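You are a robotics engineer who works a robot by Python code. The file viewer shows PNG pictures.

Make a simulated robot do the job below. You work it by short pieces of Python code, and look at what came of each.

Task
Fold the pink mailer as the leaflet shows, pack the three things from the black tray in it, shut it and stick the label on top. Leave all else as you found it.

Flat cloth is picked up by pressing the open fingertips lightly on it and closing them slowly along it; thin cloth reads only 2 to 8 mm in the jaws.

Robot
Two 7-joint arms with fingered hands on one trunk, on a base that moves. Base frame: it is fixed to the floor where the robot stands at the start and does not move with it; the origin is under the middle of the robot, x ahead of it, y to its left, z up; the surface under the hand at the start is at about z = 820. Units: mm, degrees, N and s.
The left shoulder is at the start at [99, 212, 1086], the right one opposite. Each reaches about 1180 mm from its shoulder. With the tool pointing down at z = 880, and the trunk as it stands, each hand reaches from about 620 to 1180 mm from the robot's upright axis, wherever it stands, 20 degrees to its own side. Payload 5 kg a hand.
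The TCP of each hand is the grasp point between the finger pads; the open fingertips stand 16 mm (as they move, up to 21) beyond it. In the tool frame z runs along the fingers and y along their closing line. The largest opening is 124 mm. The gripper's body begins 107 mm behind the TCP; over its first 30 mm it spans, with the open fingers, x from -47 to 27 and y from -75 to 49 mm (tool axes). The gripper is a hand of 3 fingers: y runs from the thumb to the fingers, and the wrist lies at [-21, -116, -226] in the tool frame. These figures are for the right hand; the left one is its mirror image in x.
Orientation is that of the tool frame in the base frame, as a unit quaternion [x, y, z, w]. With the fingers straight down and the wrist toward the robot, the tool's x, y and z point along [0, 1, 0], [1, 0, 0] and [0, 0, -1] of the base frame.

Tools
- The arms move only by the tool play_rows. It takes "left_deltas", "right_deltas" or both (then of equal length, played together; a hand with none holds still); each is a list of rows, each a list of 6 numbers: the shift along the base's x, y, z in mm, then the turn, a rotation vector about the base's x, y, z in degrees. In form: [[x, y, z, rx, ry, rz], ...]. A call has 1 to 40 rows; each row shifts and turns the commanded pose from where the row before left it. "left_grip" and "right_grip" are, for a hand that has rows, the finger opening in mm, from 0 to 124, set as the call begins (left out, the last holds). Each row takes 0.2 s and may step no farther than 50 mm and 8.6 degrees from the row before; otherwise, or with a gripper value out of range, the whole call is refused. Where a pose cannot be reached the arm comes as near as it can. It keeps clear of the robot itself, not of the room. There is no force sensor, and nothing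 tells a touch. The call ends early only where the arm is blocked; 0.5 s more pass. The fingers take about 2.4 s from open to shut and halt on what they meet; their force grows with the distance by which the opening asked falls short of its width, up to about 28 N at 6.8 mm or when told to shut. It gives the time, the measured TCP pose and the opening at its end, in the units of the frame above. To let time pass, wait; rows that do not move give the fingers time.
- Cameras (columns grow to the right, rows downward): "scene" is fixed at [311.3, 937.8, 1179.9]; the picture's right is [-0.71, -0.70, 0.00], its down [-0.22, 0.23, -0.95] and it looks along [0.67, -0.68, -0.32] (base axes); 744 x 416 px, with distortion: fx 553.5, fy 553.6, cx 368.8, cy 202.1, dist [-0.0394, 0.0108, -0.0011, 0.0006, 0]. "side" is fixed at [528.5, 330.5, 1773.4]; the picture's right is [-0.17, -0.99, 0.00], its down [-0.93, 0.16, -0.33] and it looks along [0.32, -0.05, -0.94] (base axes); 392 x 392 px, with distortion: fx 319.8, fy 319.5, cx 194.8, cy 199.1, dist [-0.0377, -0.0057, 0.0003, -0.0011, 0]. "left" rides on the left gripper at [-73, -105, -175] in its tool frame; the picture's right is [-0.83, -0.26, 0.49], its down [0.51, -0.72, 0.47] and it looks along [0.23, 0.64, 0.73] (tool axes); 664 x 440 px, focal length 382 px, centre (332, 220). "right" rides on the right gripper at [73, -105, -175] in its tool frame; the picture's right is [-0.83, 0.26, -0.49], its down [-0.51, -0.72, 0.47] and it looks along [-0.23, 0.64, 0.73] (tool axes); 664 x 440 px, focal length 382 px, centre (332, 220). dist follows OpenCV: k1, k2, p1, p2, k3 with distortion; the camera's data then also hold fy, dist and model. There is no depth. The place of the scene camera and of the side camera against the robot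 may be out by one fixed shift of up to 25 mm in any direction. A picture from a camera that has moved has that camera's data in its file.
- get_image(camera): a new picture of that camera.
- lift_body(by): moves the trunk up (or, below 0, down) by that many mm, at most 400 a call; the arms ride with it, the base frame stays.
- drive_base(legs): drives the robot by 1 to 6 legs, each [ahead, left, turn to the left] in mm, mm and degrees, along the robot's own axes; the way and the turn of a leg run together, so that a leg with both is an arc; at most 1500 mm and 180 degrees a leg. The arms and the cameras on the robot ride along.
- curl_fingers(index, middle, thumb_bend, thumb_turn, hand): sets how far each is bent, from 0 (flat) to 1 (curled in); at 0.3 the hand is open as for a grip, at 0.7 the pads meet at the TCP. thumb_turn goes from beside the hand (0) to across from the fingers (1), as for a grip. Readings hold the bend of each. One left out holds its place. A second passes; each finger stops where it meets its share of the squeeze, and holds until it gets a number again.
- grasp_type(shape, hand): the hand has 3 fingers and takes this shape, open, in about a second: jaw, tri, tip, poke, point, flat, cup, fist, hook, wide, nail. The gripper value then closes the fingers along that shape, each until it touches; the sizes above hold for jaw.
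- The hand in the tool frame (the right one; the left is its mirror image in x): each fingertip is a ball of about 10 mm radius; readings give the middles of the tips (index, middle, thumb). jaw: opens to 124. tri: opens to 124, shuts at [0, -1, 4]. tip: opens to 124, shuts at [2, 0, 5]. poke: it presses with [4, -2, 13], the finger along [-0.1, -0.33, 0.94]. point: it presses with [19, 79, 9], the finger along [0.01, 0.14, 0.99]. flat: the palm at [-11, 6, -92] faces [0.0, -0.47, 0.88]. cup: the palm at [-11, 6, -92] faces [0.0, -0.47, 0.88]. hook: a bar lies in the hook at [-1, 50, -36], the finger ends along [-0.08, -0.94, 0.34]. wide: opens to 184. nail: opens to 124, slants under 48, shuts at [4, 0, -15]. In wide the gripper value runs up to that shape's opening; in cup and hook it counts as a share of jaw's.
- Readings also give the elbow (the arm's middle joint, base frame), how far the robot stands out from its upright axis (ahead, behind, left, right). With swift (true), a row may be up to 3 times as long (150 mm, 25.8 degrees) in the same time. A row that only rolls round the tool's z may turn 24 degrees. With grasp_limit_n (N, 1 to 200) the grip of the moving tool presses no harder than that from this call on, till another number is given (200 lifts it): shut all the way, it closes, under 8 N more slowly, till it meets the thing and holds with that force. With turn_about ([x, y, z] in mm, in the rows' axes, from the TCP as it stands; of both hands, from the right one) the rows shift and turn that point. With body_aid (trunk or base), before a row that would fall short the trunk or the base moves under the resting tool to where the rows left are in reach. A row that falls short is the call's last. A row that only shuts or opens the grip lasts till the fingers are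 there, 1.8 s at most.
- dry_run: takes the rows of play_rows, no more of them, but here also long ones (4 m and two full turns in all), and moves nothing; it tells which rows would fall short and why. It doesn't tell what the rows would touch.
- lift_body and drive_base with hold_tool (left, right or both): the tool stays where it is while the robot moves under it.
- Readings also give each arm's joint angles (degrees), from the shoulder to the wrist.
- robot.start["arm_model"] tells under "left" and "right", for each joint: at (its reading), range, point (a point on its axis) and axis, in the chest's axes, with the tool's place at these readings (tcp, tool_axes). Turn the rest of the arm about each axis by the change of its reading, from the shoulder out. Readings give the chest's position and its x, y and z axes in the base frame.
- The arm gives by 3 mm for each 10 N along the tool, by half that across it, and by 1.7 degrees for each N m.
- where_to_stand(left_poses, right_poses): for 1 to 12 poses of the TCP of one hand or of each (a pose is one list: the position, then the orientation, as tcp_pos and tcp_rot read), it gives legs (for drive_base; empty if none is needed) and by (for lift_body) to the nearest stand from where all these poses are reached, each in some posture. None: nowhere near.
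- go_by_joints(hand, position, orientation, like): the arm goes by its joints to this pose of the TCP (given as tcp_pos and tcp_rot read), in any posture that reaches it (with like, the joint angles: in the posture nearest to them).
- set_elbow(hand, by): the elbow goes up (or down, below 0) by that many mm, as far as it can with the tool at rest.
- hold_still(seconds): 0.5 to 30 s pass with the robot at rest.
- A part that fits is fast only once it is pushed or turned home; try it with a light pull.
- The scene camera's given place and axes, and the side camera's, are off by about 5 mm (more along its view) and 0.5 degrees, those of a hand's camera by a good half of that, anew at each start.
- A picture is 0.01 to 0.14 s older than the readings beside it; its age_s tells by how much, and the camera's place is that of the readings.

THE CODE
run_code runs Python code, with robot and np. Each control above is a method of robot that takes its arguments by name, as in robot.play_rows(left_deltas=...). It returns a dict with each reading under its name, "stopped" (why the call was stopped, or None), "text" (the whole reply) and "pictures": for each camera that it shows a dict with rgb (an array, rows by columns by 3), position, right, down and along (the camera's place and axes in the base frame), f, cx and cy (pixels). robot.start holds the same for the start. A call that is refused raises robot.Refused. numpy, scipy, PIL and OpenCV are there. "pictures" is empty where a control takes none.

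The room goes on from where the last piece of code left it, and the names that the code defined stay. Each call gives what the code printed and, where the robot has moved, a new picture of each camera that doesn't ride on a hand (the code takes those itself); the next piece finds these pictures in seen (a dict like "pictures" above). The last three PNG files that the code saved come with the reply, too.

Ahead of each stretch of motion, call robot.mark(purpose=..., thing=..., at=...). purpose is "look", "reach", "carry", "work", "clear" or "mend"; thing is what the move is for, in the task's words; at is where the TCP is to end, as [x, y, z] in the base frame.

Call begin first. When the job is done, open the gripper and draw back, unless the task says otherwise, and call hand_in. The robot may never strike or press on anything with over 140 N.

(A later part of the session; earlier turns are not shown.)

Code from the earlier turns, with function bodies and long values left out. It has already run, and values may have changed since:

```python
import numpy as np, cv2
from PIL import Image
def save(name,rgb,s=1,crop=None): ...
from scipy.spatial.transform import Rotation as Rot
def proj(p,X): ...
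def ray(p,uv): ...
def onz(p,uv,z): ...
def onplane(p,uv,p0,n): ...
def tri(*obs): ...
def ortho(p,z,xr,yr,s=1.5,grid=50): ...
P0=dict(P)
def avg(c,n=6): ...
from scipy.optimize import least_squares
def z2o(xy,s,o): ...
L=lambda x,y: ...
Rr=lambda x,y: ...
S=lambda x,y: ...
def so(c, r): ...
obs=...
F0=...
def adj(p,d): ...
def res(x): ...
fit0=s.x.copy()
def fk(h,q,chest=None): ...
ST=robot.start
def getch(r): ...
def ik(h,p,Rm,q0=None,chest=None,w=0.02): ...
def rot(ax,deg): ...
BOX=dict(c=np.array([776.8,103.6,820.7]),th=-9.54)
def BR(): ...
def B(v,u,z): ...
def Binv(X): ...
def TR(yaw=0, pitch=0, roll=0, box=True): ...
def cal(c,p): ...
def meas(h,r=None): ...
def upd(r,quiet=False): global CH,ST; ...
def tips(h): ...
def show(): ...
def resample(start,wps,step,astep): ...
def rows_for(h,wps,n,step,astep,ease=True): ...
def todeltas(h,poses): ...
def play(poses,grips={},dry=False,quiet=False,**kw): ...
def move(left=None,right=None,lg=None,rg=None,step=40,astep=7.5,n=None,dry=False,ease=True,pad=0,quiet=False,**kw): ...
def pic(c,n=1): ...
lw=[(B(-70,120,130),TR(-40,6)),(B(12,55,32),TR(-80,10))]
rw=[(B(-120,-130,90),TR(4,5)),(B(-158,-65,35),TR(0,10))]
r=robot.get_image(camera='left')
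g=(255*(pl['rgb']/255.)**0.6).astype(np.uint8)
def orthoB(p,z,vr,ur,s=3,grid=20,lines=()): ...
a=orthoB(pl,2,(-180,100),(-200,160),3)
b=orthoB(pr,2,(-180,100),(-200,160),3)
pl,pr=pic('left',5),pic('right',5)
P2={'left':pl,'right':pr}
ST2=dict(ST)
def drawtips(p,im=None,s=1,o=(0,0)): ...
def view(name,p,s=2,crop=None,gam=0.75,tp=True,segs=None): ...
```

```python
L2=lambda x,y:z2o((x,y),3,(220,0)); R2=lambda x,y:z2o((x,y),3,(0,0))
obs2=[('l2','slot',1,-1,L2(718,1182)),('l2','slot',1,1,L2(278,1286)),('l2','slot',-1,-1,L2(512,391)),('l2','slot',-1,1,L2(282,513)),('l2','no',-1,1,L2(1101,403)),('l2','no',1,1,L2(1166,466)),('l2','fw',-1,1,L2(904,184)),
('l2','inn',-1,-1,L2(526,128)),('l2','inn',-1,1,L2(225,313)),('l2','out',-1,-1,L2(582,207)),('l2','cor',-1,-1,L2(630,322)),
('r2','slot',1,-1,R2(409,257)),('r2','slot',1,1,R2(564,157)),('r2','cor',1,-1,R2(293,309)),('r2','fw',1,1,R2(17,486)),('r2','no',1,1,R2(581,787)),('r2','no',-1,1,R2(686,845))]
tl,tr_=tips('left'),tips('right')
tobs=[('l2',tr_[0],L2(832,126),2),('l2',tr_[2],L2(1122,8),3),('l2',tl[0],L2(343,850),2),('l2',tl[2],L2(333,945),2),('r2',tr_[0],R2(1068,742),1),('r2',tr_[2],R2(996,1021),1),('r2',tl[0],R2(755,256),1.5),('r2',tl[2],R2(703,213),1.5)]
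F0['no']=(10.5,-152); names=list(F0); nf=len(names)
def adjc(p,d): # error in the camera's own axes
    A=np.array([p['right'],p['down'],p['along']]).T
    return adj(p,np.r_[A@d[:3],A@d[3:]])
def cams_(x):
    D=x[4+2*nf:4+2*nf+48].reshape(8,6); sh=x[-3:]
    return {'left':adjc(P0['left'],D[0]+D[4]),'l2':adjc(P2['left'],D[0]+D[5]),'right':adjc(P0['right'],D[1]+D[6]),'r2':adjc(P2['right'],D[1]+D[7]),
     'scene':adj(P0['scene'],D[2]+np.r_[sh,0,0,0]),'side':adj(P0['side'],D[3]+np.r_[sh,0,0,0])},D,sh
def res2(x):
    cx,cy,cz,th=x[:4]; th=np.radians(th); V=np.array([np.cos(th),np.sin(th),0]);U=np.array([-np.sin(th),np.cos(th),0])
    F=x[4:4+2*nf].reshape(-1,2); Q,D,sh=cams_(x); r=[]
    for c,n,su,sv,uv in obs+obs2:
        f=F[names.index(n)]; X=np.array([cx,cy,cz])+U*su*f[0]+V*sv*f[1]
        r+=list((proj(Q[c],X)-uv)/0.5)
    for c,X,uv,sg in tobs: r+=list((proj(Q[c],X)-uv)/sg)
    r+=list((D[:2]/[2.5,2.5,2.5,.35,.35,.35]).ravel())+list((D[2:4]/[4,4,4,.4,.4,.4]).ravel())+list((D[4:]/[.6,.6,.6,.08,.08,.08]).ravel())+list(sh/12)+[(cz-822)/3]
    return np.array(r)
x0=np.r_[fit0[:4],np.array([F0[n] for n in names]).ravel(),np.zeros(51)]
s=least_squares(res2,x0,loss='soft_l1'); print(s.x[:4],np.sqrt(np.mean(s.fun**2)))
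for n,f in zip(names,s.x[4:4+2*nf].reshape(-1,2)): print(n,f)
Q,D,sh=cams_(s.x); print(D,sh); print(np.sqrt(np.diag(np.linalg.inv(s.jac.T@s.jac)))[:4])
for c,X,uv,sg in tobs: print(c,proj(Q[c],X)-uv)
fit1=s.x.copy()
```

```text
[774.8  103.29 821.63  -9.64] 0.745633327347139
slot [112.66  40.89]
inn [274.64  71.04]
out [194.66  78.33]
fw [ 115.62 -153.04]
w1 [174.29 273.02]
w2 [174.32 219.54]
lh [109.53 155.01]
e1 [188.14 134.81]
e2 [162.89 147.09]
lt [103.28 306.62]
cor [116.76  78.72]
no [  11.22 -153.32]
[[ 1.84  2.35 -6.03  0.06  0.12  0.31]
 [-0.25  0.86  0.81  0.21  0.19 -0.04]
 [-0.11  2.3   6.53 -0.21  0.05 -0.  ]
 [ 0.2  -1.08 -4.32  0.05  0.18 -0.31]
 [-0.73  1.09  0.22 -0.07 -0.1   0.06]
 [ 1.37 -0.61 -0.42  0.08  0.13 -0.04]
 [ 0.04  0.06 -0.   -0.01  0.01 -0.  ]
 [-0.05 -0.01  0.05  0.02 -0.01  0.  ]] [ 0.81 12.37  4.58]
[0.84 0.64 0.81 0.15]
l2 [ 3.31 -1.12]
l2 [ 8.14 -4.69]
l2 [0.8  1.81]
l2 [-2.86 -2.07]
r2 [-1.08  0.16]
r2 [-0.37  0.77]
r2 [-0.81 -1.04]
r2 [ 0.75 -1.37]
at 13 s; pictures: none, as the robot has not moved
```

```python
BOX.update(c=np.array([774.8,103.3,820.0]),th=-9.64)
FIX={'scene':D[2]+np.r_[sh,0,0,0],'side':D[3]+np.r_[sh,0,0,0]}; HF={'left':D[0].copy(),'right':D[1].copy()}
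def cal(c,p): return adj(p,FIX[c]) if c in FIX else adjc(p,HF[c])
def sideB(p,axis,val,ar,zr,s=8,grid=10,gam=.7):
    # picture of the plane u=val (axis 'u') or v=val
    a=np.arange(ar[0],ar[1],1/s); zs=np.arange(zr[1],zr[0],-1/s); A,Z=np.meshgrid(a,zs); C=np.full_like(A,val)
    X=BOX['c']+np.stack([A,C,Z] if axis=='u' else [C,A,Z],-1)@BR().T
    uv=proj(p,X).astype(np.float32); im=np.ascontiguousarray(cv2.remap((255*(p['rgb']/255.)**gam).astype(np.uint8),uv[...,0],uv[...,1],cv2.INTER_CUBIC)); ov=im.copy()
    for z in range(int(np.ceil(zr[0]/grid)*grid),int(zr[1]),grid):
        r=int(round((zr[1]-z)*s)); cv2.line(ov,(0,r),(im.shape[1],r),(0,255,255),1)
        for k in (im,ov): cv2.putText(k,str(z),(2,r-2),0,0.4,(255,255,0),1)
    for u in range(int(np.ceil(ar[0]/grid)*grid),int(ar[1]),grid):
        c=int(round((u-ar[0])*s)); cv2.line(ov,(c,0),(c,im.shape[0]),(0,255,255),1)
        for k in (im,ov): cv2.putText(k,str(u),(c+2,12),0,0.4,(255,255,0),1)
    return cv2.addWeighted(im,0.75,ov,0.25,0)
show()
save('a.png',sideB(Q['l2'],'u',-61,(-220,-80),(20,110),9))
save('b.png',sideB(Q['r2'],'v',8,(10,110),(0,90),9))
```

```text
t 12.8
left box [14.2 55.7 33.8] err [0.4 0.  1.1] [ 0.   0.2 -0. ] w 0.0 tips [[7.3, 48.3, 28.9], [30.2, 51.4, 29.9], [12.4, 65.1, 29.2]] elb [385.2, 392.7, 1013.4] q [65.0, 24.0, -29.0, 66.0, 82.0, -86.0, -74.0]
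right box [-157.7  -64.5   36.5] err [-1.8  0.1  0.8] [-0.   0.2  0. ] w 36.8 tips [[-132.8, -59.8, 56.2], [-171.2, -76.8, 92.5], [-189.2, -61.4, 47.8]] elb [313.2, -326.3, 923.4] q [52.0, 18.0, -62.0, 116.0, -8.0, -100.0, 69.0]
at 13 s; pictures: a.png, b.png
```

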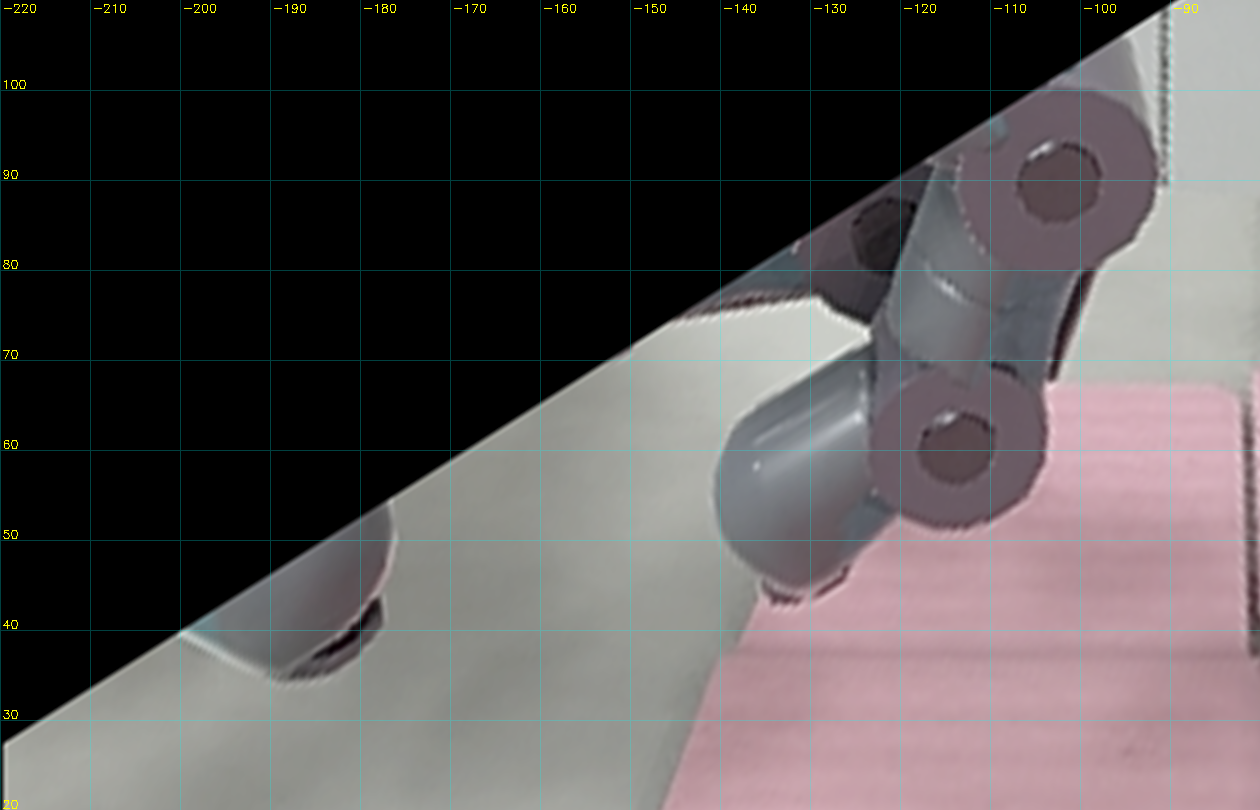

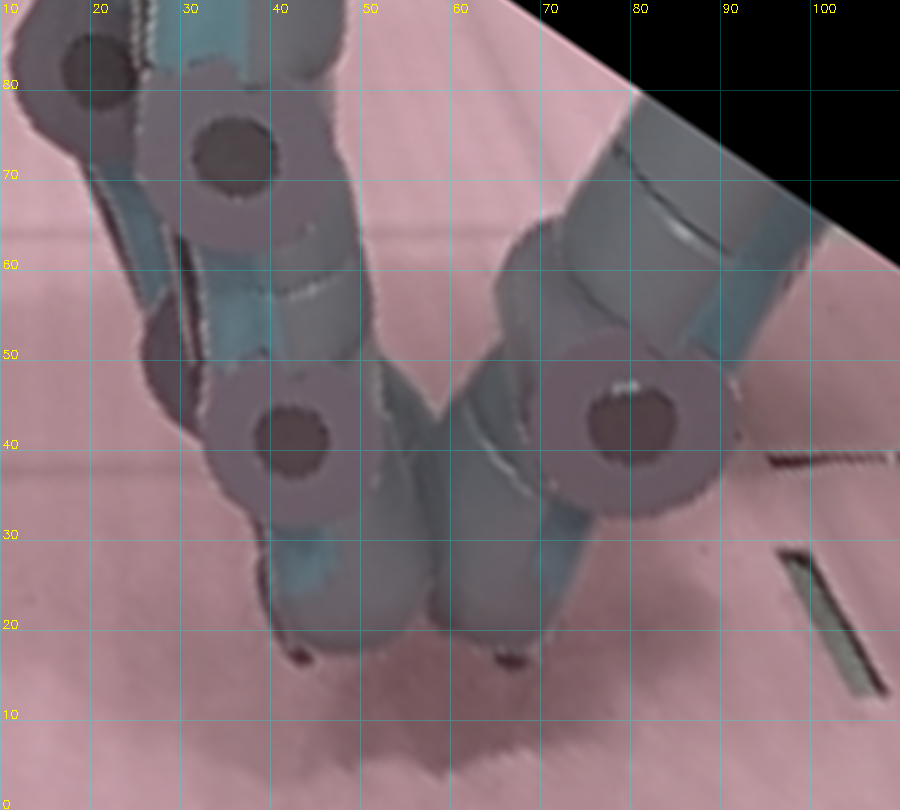

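```python
def at_tip(h,i,X,Rm,off=None):
    t=np.array(ST[h+'_fingertips'][i] if off is None else off); return (B(*X)-Rm@t,Rm)
robot.mark(purpose='reach',thing='pink mailer',at=B(8,50,16).round().tolist())
Rr6=TR(0,6)
move([(B(8,50,26),TR(-85,0))],[at_tip('right',2,(-168,-61,22),Rr6)],lg=80,n=7,pad=1)
print(ST['left_fingertips'])
move([(B(8,50,17),TR(-85,0))],[at_tip('right',2,(-168,-61,13),Rr6)],n=3,pad=1)
print(ST['left_fingertips'],ST['right_fingertips'])
pl,pr=pic('left',3),pic('right',3)
view('l.png',pl,3,(220,0,664,440));view('r.png',pr,3,(0,0,480,440))
```

```text
t 15.0
left box [ 8.5 50.1 26.7] err [0.5 0.1 0.7] [-0.1 -0.1 -0.1] w 80.9 tips [[3.9, 0.3, 22.0], [28.0, 2.5, 21.9], [3.6, 101.0, 22.2]] elb [398.3, 385.5, 1025.6] q [67.0, 24.0, -35.0, 67.0, 77.0, -89.0, -73.0]
right box [-136.7  -64.6    9.3] err [ 0.6 -0.4  0.7] [ 0.  -0.   0.1] w 36.9 tips [[-110.6, -60.0, 27.3], [-146.4, -76.9, 66.1], [-167.4, -61.4, 22.7]] elb [316.7, -323.8, 921.7] q [53.0, 17.0, -60.0, 111.0, -4.0, -96.0, 69.0]
[[-8.9, 49.2, 4.8], [15.3, 49.1, 4.9], [-0.5, -51.1, 4.4]]
t 15.9
left box [ 8.3 49.6 18.7] err [ 0.3 -0.4  1.7] [-0.2 -0.1 -0.1] w 81.0 tips [[3.7, -0.2, 14.1], [27.8, 2.0, 14.0], [3.4, 100.4, 14.1]] elb [394.5, 385.5, 1024.1] q [67.0, 24.0, -35.0, 66.0, 76.0, -89.0, -74.0]
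right box [-136.2  -65.    -0.3] err [ 1.1 -0.8  0.1] [-0.1  0.1  0.1] w 36.9 tips [[-110.1, -60.4, 17.7], [-145.9, -77.3, 56.5], [-166.9, -61.8, 13.1]] elb [313.8, -326.4, 920.4] q [52.0, 17.0, -61.0, 110.0, -4.0, -96.0, 69.0]
[[-8.9, 49.2, 4.8], [15.3, 49.1, 4.9], [-0.5, -51.1, 4.4]] [[4.6, 27.9, -15.2], [-12.3, -3.7, -57.5], [3.2, -29.1, -16.5]]
at 16 s; pictures: scene, side, l.png, r.png
```

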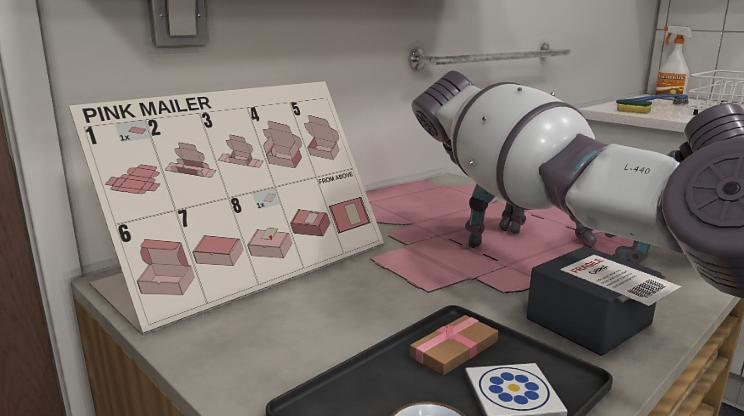

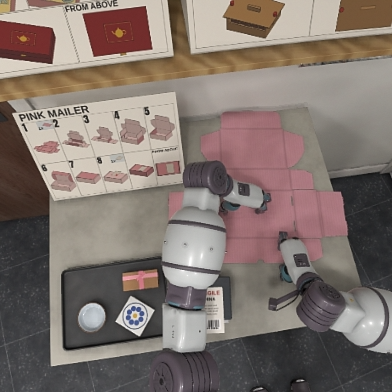

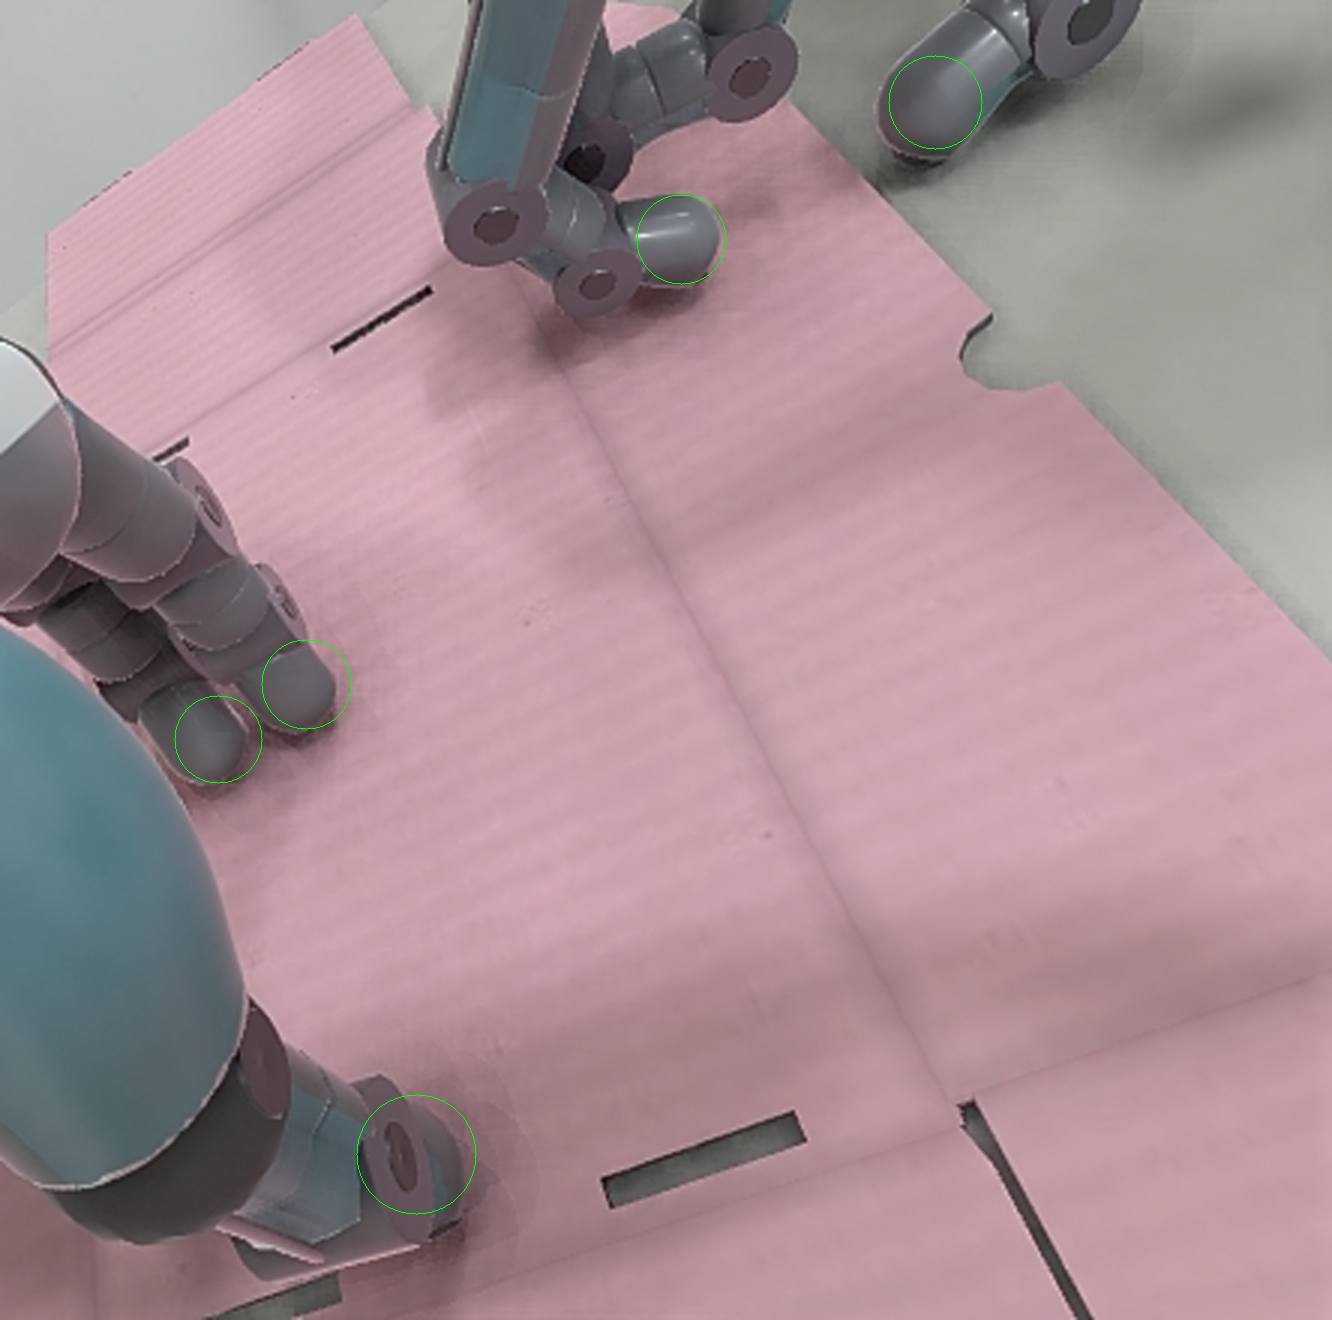

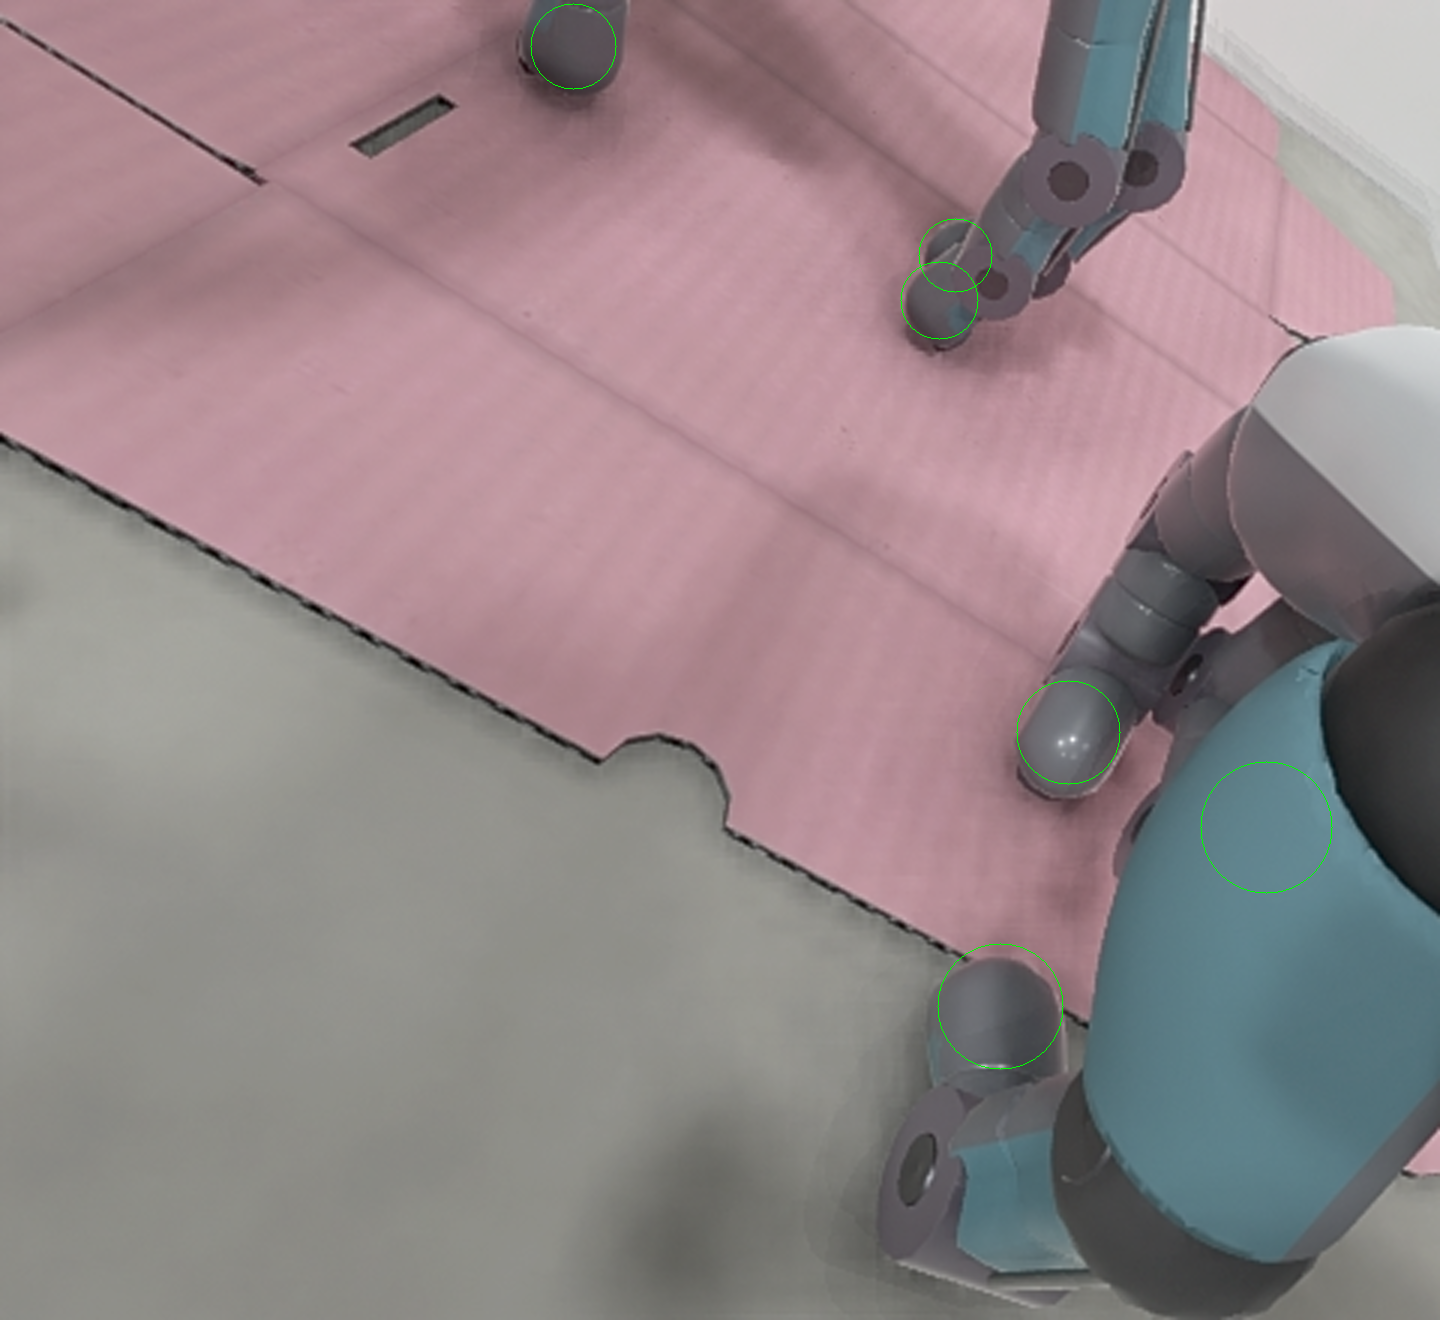

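```python
def camM(p): 
    A=np.array([p['right'],p['down'],p['along']]).T; return Rot.from_matrix(A).as_matrix()
MT={}
for h in ['left','right']:
    ts=[];Rs=[]
    for st,p in [(robot.start,P0[h]),(ST2,P2[h])]:
        a,Rm=meas(h,st); ts.append(Rm.T@(p['position']-a)); Rs.append(Rm.T@camM(p))
    print(h,ts,np.degrees(Rot.from_matrix(Rs[0]@Rs[1].T).as_rotvec())); MT[h]=(np.mean(ts,0),Rot.from_matrix(Rs).mean().as_matrix())
def pic(c,n=2):
    p=avg(c,n)
    if c in MT:
        Rm=camM(p)@MT[c][1].T; ST[c+'_tcp_pos']=(p['position']-Rm@MT[c][0]).tolist(); ST[c+'_tcp_rot']=Rot.from_matrix(Rm).as_quat().tolist()
    return cal(c,p)
pl,pr=pic('left'),pic('right'); show()
save('a.png',sideB(pl,'u',-61,(-200,-90),(-10,60),11))
```

```text
left [array([ -75.85, -105.01, -175.5 ]), array([ -73.58, -104.25, -174.21])] [-0.17 -0.    0.11]
right [array([  73.85, -103.75, -174.85]), array([  73.63, -103.21, -175.03])] [-0.14 -0.12  0.05]
t 15.9
left box [10.  49.7 20.1] err [ 2.  -0.3  3.1] [-0.1 -0.1 -0. ] w 81.0 tips [[5.4, -0.1, 15.4], [29.5, 2.1, 15.3], [5.1, 100.6, 15.7]] elb [394.5, 385.5, 1024.1] q [67.0, 24.0, -35.0, 66.0, 76.0, -89.0, -74.0]
right box [-139.4  -64.5    0. ] err [-2.1 -0.3  0.4] [-0.   0.1  0.1] w 36.9 tips [[-113.2, -59.8, 18.0], [-149.0, -76.7, 56.8], [-170.1, -61.3, 13.4]] elb [313.8, -326.4, 920.4] q [52.0, 17.0, -61.0, 110.0, -4.0, -96.0, 69.0]
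at 16 s; pictures: a.png
```

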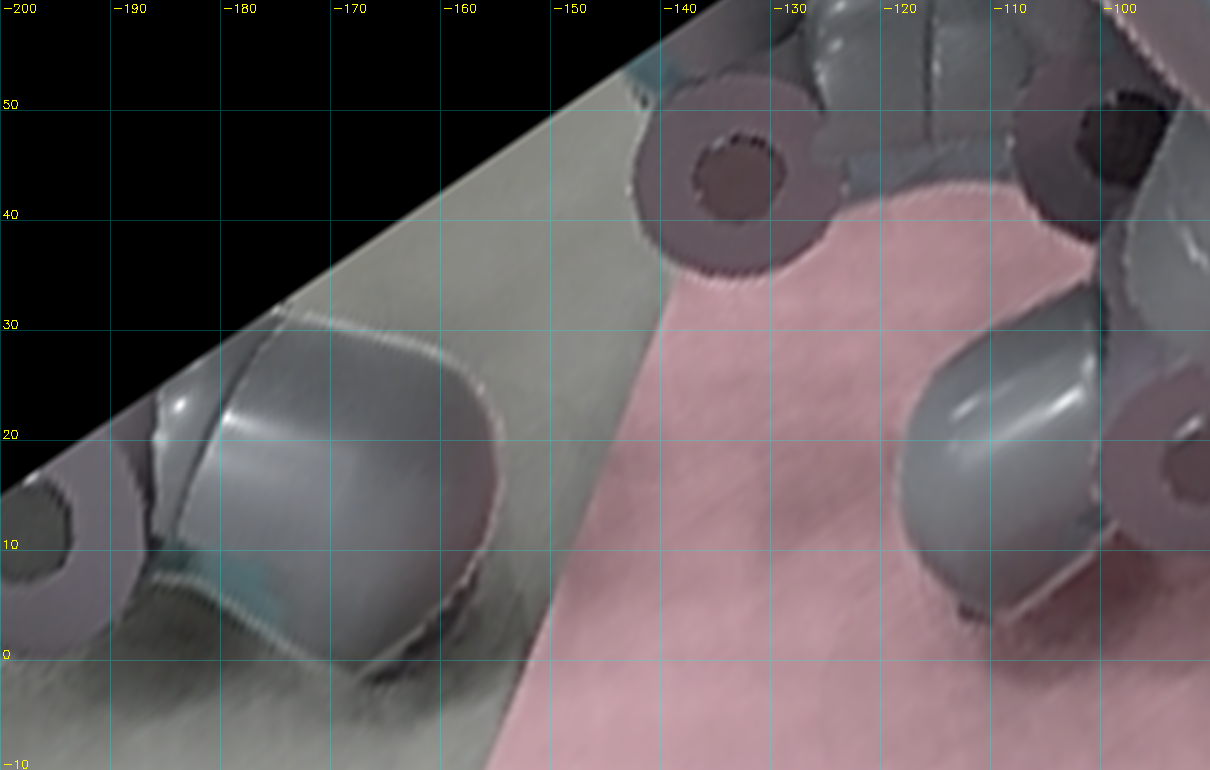

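```python
def pic(c,n=2): return cal(c,avg(c,n))
robot.mark(purpose='work',thing='front wall of the pink mailer',at=B(-122,-65,-3).round().tolist())
move([(B(8,50,14),TR(-85,0))],[at_tip('right',2,(-166,-61,10),Rr6)],n=2,pad=1)
print(ST['left_fingertips'],ST['right_fingertips'])
move(None,[at_tip('right',2,(-155,-61,10),Rr6,off=[3.2,-29.1,-16.5])],n=5,pad=1,ease=False)
print(ST['left_fingertips'],ST['right_fingertips'])
pl,pr=pic('left',3),pic('right',3)
view('l.png',pl,6,(400,0,620,160),tp=False);view('r.png',pr,5,(180,200,440,440),tp=False)
save('b.png',orthoB(pr,1.6,(-180,100),(-200,160),3))
```

```text
t 17.6
left box [ 8.1 49.1 18.6] err [ 0.1 -0.9  4.6] [-0.6 -0.3 -0.2] w 79.2 tips [[4.3, -0.5, 13.8], [27.7, 2.3, 13.7], [3.6, 100.1, 15.3]] elb [397.0, 385.6, 1019.6] q [67.0, 24.0, -35.0, 66.0, 77.0, -88.0, -74.0]
right box [-133.4  -63.    -2.8] err [1.9 1.2 0.6] [0.  0.1 0.1] w 37.4 tips [[-107.2, -58.4, 15.2], [-143.0, -75.3, 54.0], [-164.0, -60.1, 11.9]] elb [313.8, -326.4, 920.4] q [52.0, 17.0, -61.0, 110.0, -4.0, -95.0, 69.0]
[[-8.0, 49.1, 5.2], [15.6, 48.3, 5.5], [-0.2, -51.2, 2.8]] [[4.6, 27.9, -15.2], [-12.3, -3.7, -57.5], [3.0, -28.9, -17.7]]
t 19.3
left box [ 8.  49.3 18.9] err [-0.  -0.7  4.9] [-0.4 -0.4 -0.1] w 80.9 tips [[4.3, -0.3, 13.9], [28.0, 1.4, 15.1], [3.3, 98.7, 13.8]] elb [399.5, 383.0, 1020.7] q [67.0, 24.0, -35.0, 66.0, 76.0, -88.0, -74.0]
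right box [-126.9  -63.4   -1.7] err [-2.5  0.8  1.7] [0.1 0.4 0.2] w 38.4 tips [[-100.6, -58.8, 16.2], [-136.1, -75.8, 55.2], [-159.2, -60.3, 10.9]] elb [315.3, -325.0, 922.0] q [52.0, 17.0, -60.0, 109.0, -3.0, -94.0, 68.0]
[[-8.0, 49.1, 5.2], [15.8, 49.5, 4.2], [-0.4, -49.6, 4.8]] [[4.6, 27.9, -15.2], [-12.3, -3.7, -57.5], [3.3, -30.9, -15.7]]
at 19 s; pictures: scene, side, l.png, r.png, b.png
```

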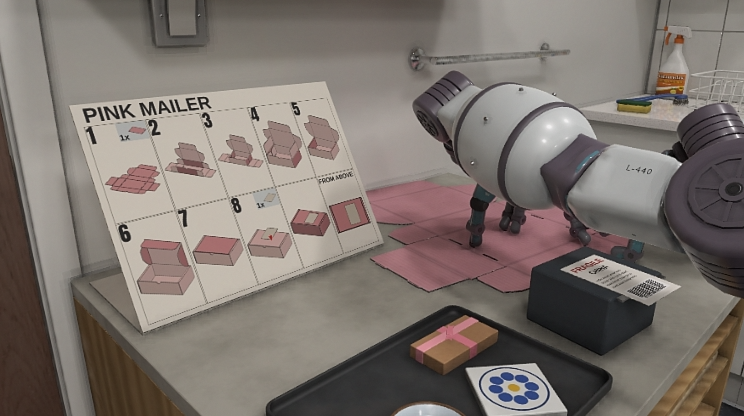

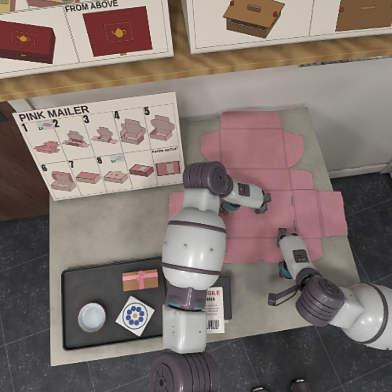

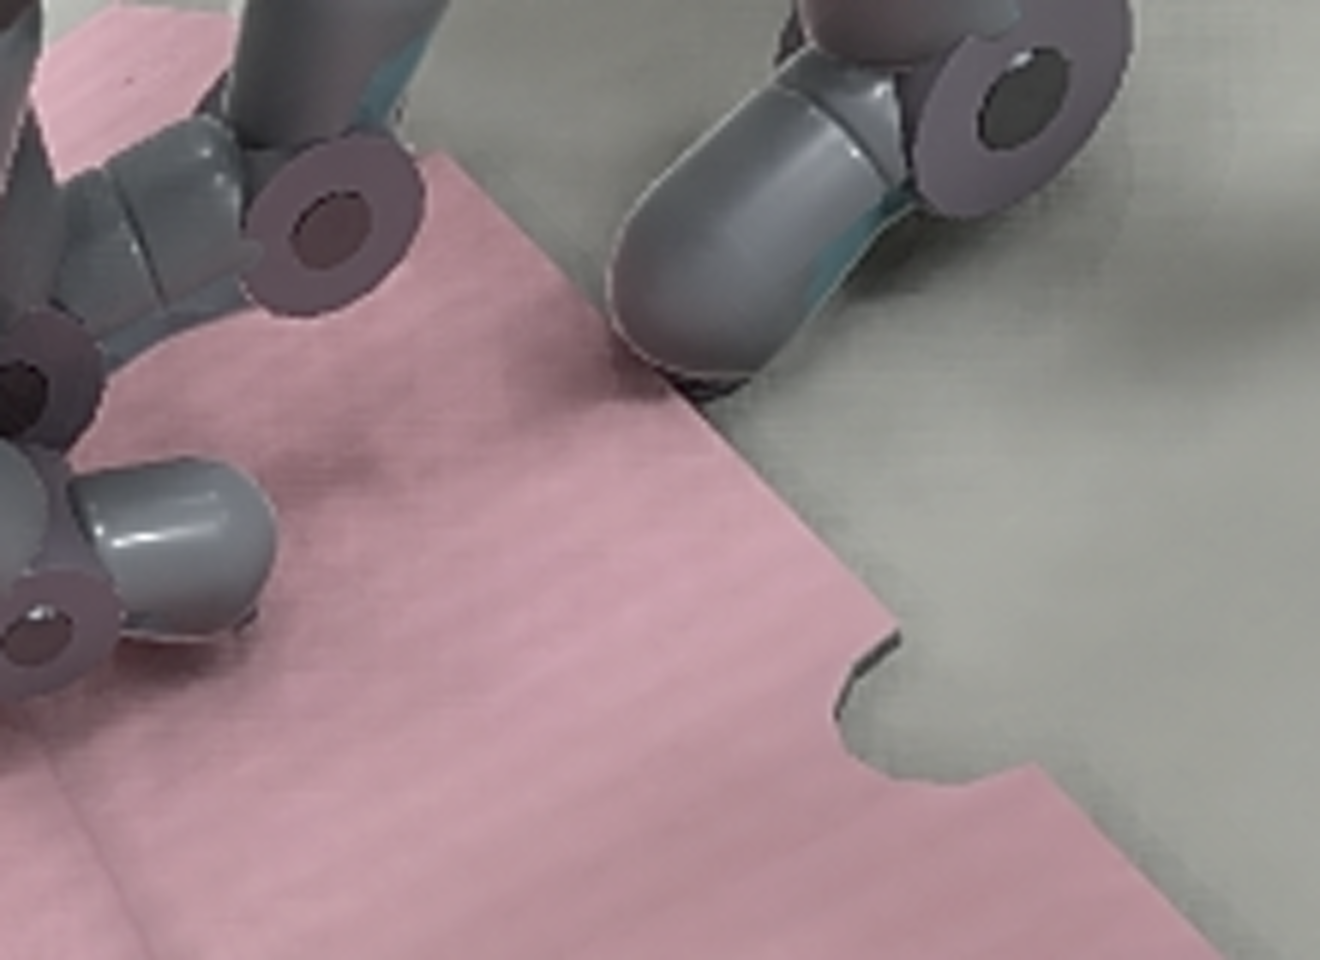

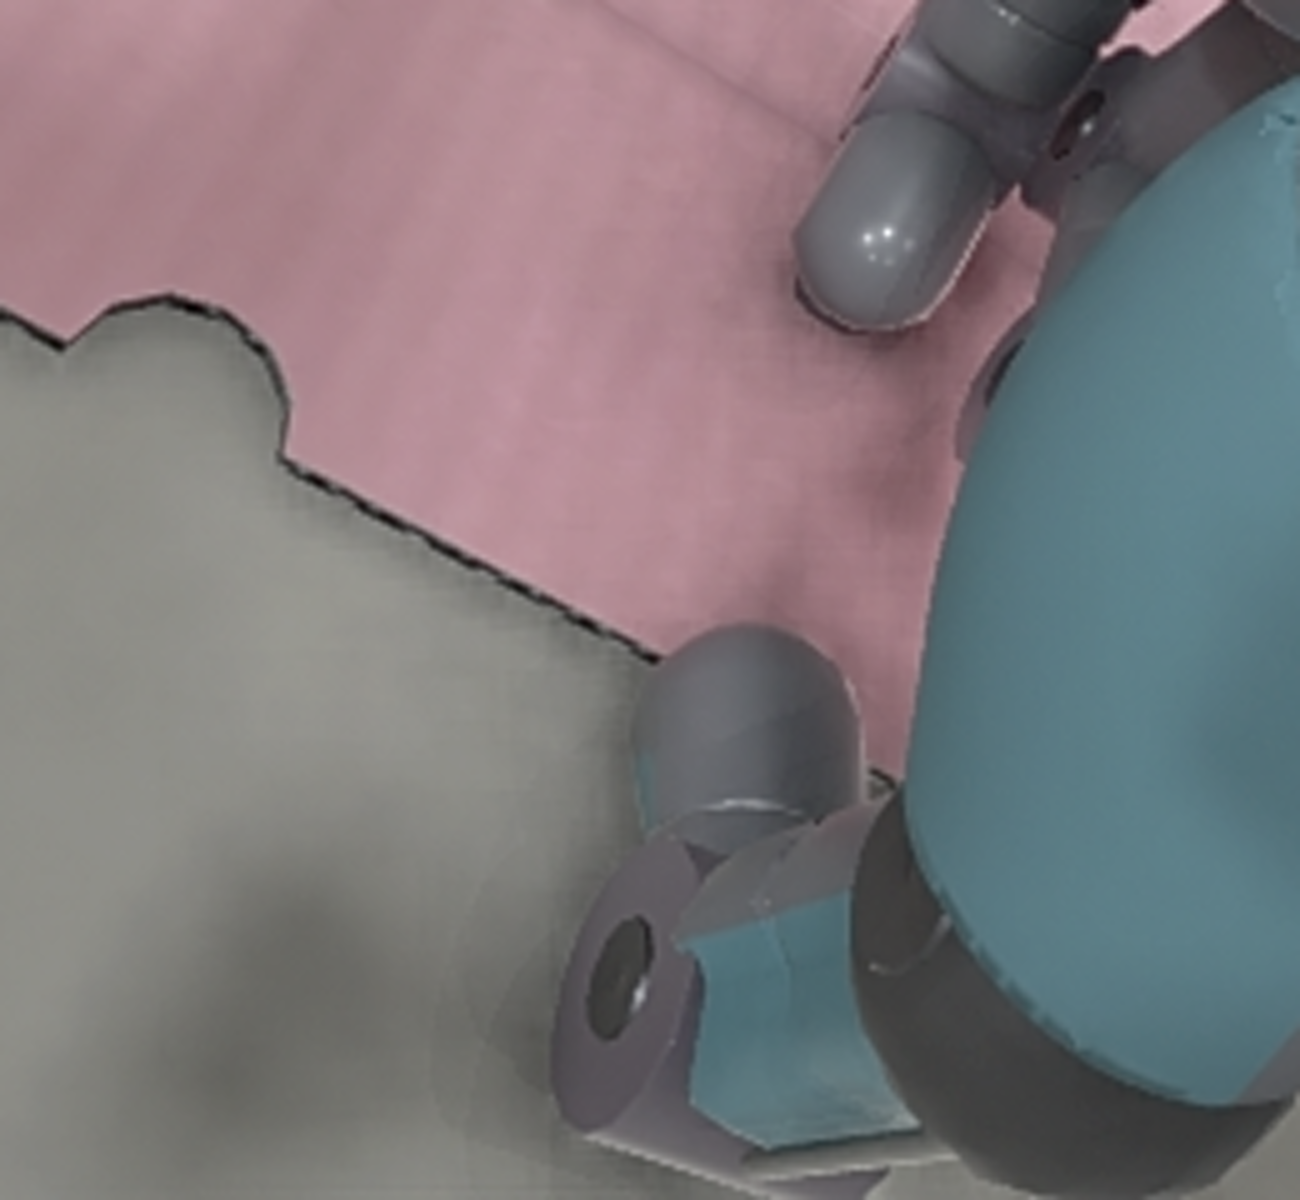

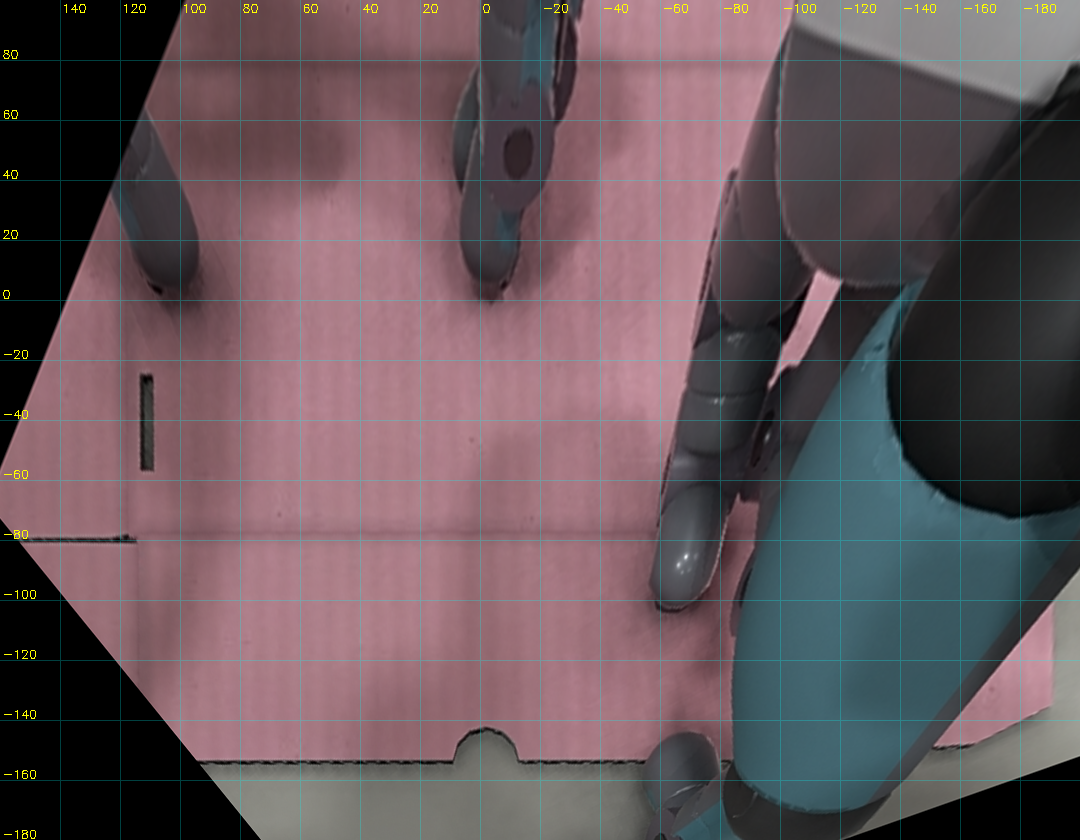

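```python
TH=[3.2,-29.1,-16.5]
def fw_nail(phi,rad=74,u=-61): 
    a=np.radians(phi); return at_tip('right',2,(-78-rad*np.cos(a),u,10.3+rad*np.sin(a)),Rr6,off=TH)
move(None,[fw_nail(0)],n=2,pad=1,ease=False)
print(ST['right_fingertips'])
move(None,[fw_nail(a) for a in (4,8,12,16)],n=5,ease=False)
print(ST['right_fingertips'])
pl,pr=pic('left',2),pic('right',2)
view('l.png',pl,4,(330,0,664,260),tp=False);view('r.png',pr,2,tp=False)
```

```text
t 20.4
left box [ 5.2 49.3 19.1] err [-2.8 -0.7  5.1] [-0.4 -0.4  0.2] w 81.3 tips [[1.7, -0.4, 14.1], [24.1, 0.5, 14.4], [0.4, 98.6, 14.0]] elb [394.7, 386.7, 1021.2] q [67.0, 24.0, -35.0, 66.0, 76.0, -88.0, -74.0]
right box [-126.6  -63.8   -2.1] err [-5.3  0.4  1. ] [0.1 0.4 0.2] w 38.4 tips [[-100.3, -59.1, 15.8], [-135.9, -76.2, 54.8], [-159.6, -61.7, 10.3]] elb [315.3, -325.0, 922.0] q [52.0, 17.0, -60.0, 108.0, -3.0, -94.0, 68.0]
[[4.6, 27.9, -15.2], [-12.3, -3.7, -57.5], [2.2, -31.6, -15.6]]
t 21.9
left box [ 5.3 49.1 19. ] err [-2.7 -0.9  5. ] [-0.  -0.2 -0.1] w 76.1 tips [[0.6, 0.7, 14.0], [24.8, 2.5, 14.0], [1.4, 95.8, 14.9]] elb [394.0, 384.5, 1024.0] q [67.0, 24.0, -35.0, 66.0, 76.0, -88.0, -74.0]
right box [-123.   -65.5   16.8] err [-4.5 -1.3 -0.5] [-0.1  0.2  0.3] w 38.2 tips [[-96.8, -60.8, 34.7], [-132.4, -77.8, 73.7], [-156.5, -64.5, 28.0]] elb [320.5, -323.4, 929.5] q [54.0, 17.0, -60.0, 110.0, -2.0, -96.0, 68.0]
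[[4.6, 27.9, -15.2], [-12.3, -3.7, -57.5], [1.2, -32.2, -14.5]]
at 22 s; pictures: scene, side, l.png, r.png
```

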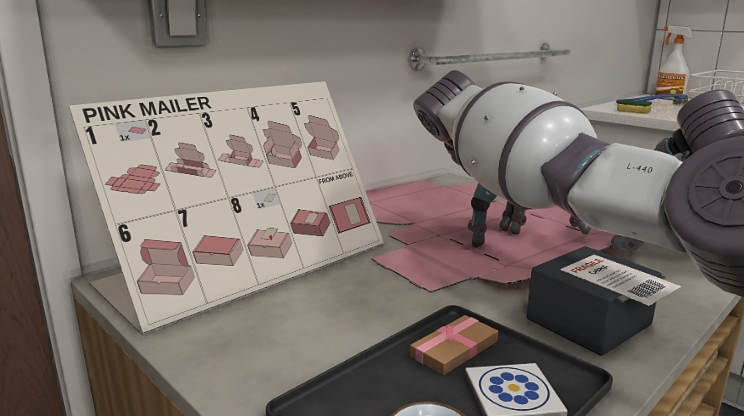

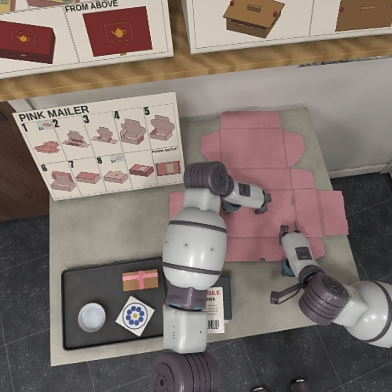

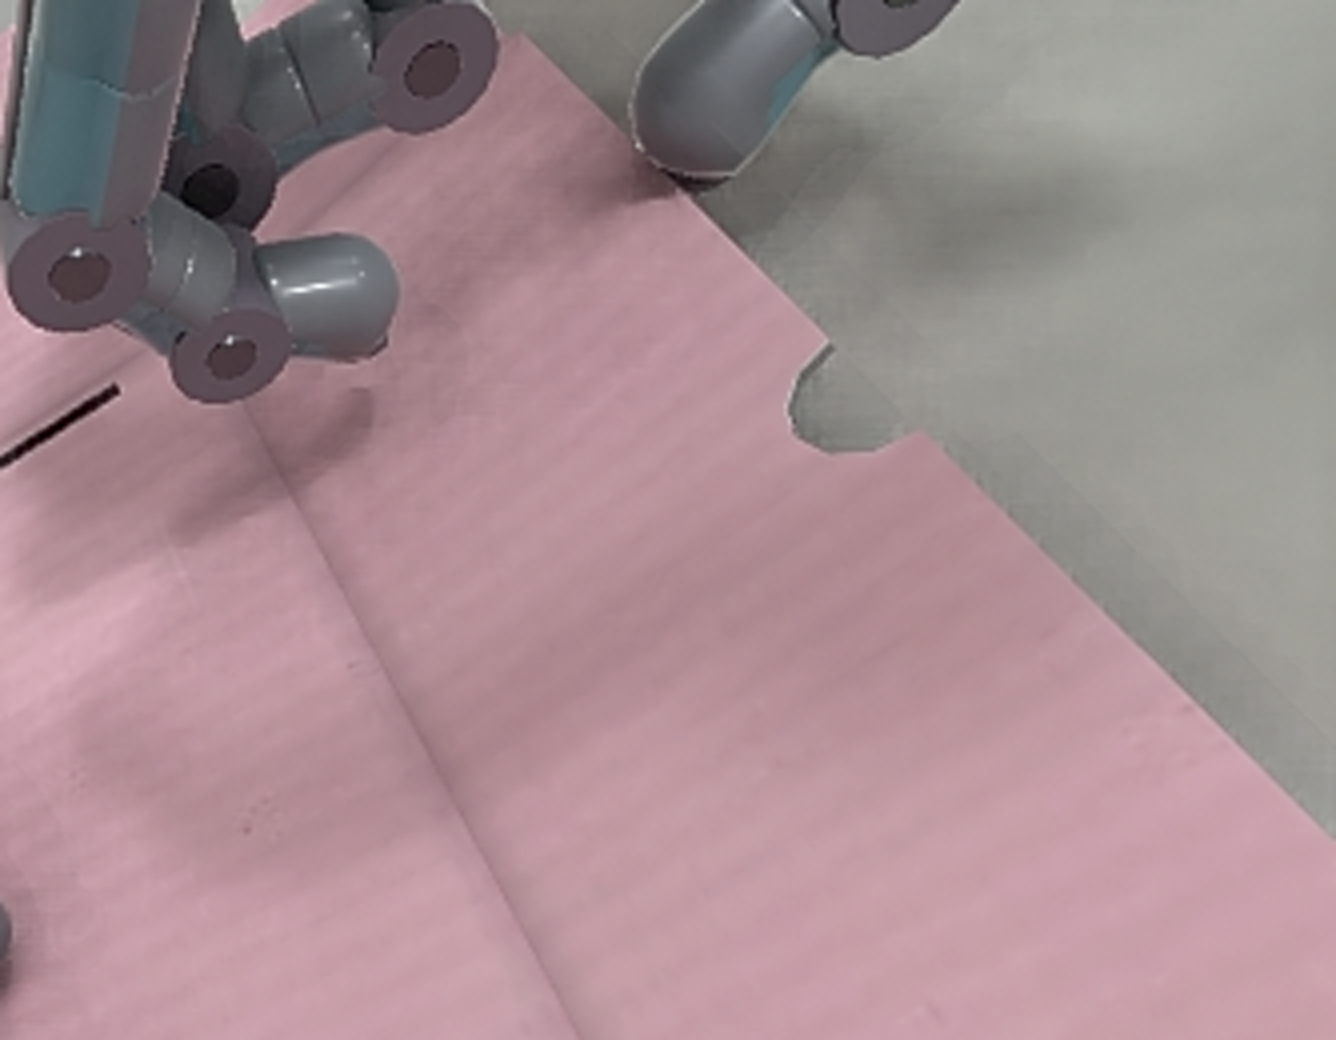

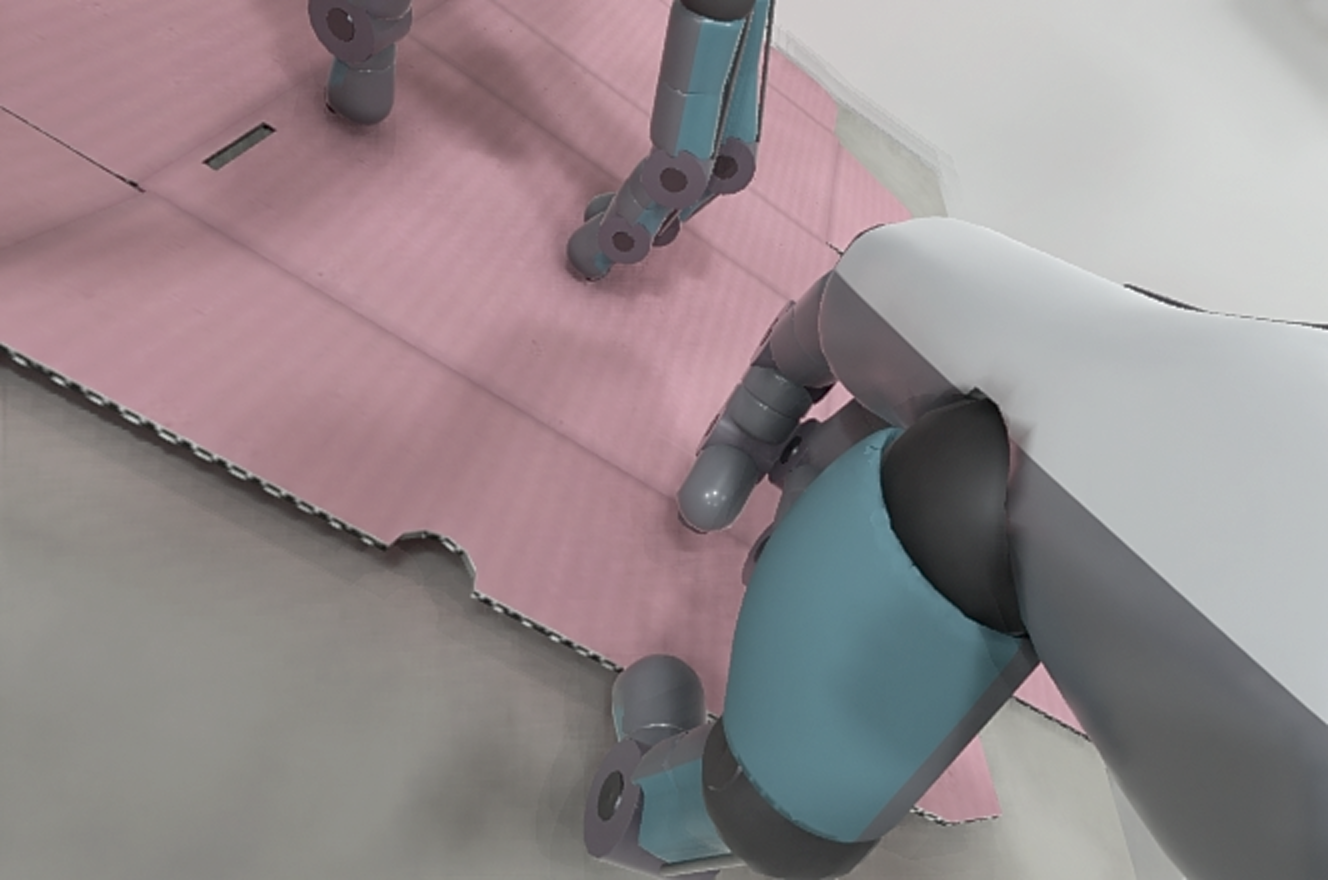

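```python
def fw_nail(phi,pre=3,u=-61): 
    a=np.radians(phi); rad=75.3-pre; return at_tip('right',2,(-78-3.8-rad*np.cos(a),u,10.5+rad*np.sin(a)),Rr6,off=TH)
robot.mark(purpose='work',thing='front wall of the pink mailer',at=fw_nail(120)[0].round().tolist())
move([(B(8,50,15.5),TR(-85,0))],[fw_nail(a) for a in range(24,121,8)],n=14)
print(ST['right_fingertips'])
pl,pr=pic('left',2),pic('right',2)
view('l.png',pl,2,tp=False);view('r.png',pr,2,tp=False)
```

```text
t 25.2
left box [ 8.8 49.7 18.9] err [ 0.8 -0.3  3.4] [-0.  -0.1 -0.1] w 78.4 tips [[5.5, 0.3, 13.6], [27.6, 2.1, 14.0], [3.4, 96.8, 14.1]] elb [394.0, 384.5, 1024.0] q [67.0, 24.0, -35.0, 66.0, 76.0, -89.0, -73.0]
right box [-12.8 -64.4  59.1] err [ 2.2 -0.2 -0.6] [0.  0.1 0.1] w 36.1 tips [[13.4, -59.7, 77.1], [-22.3, -76.7, 115.9], [-42.8, -61.7, 72.1]] elb [378.1, -310.4, 967.7] q [62.0, 15.0, -54.0, 99.0, 4.0, -91.0, 62.0]
[[4.6, 27.9, -15.2], [-12.3, -3.7, -57.5], [2.7, -28.5, -16.0]]
at 25 s; pictures: scene, side, l.png, r.png
```

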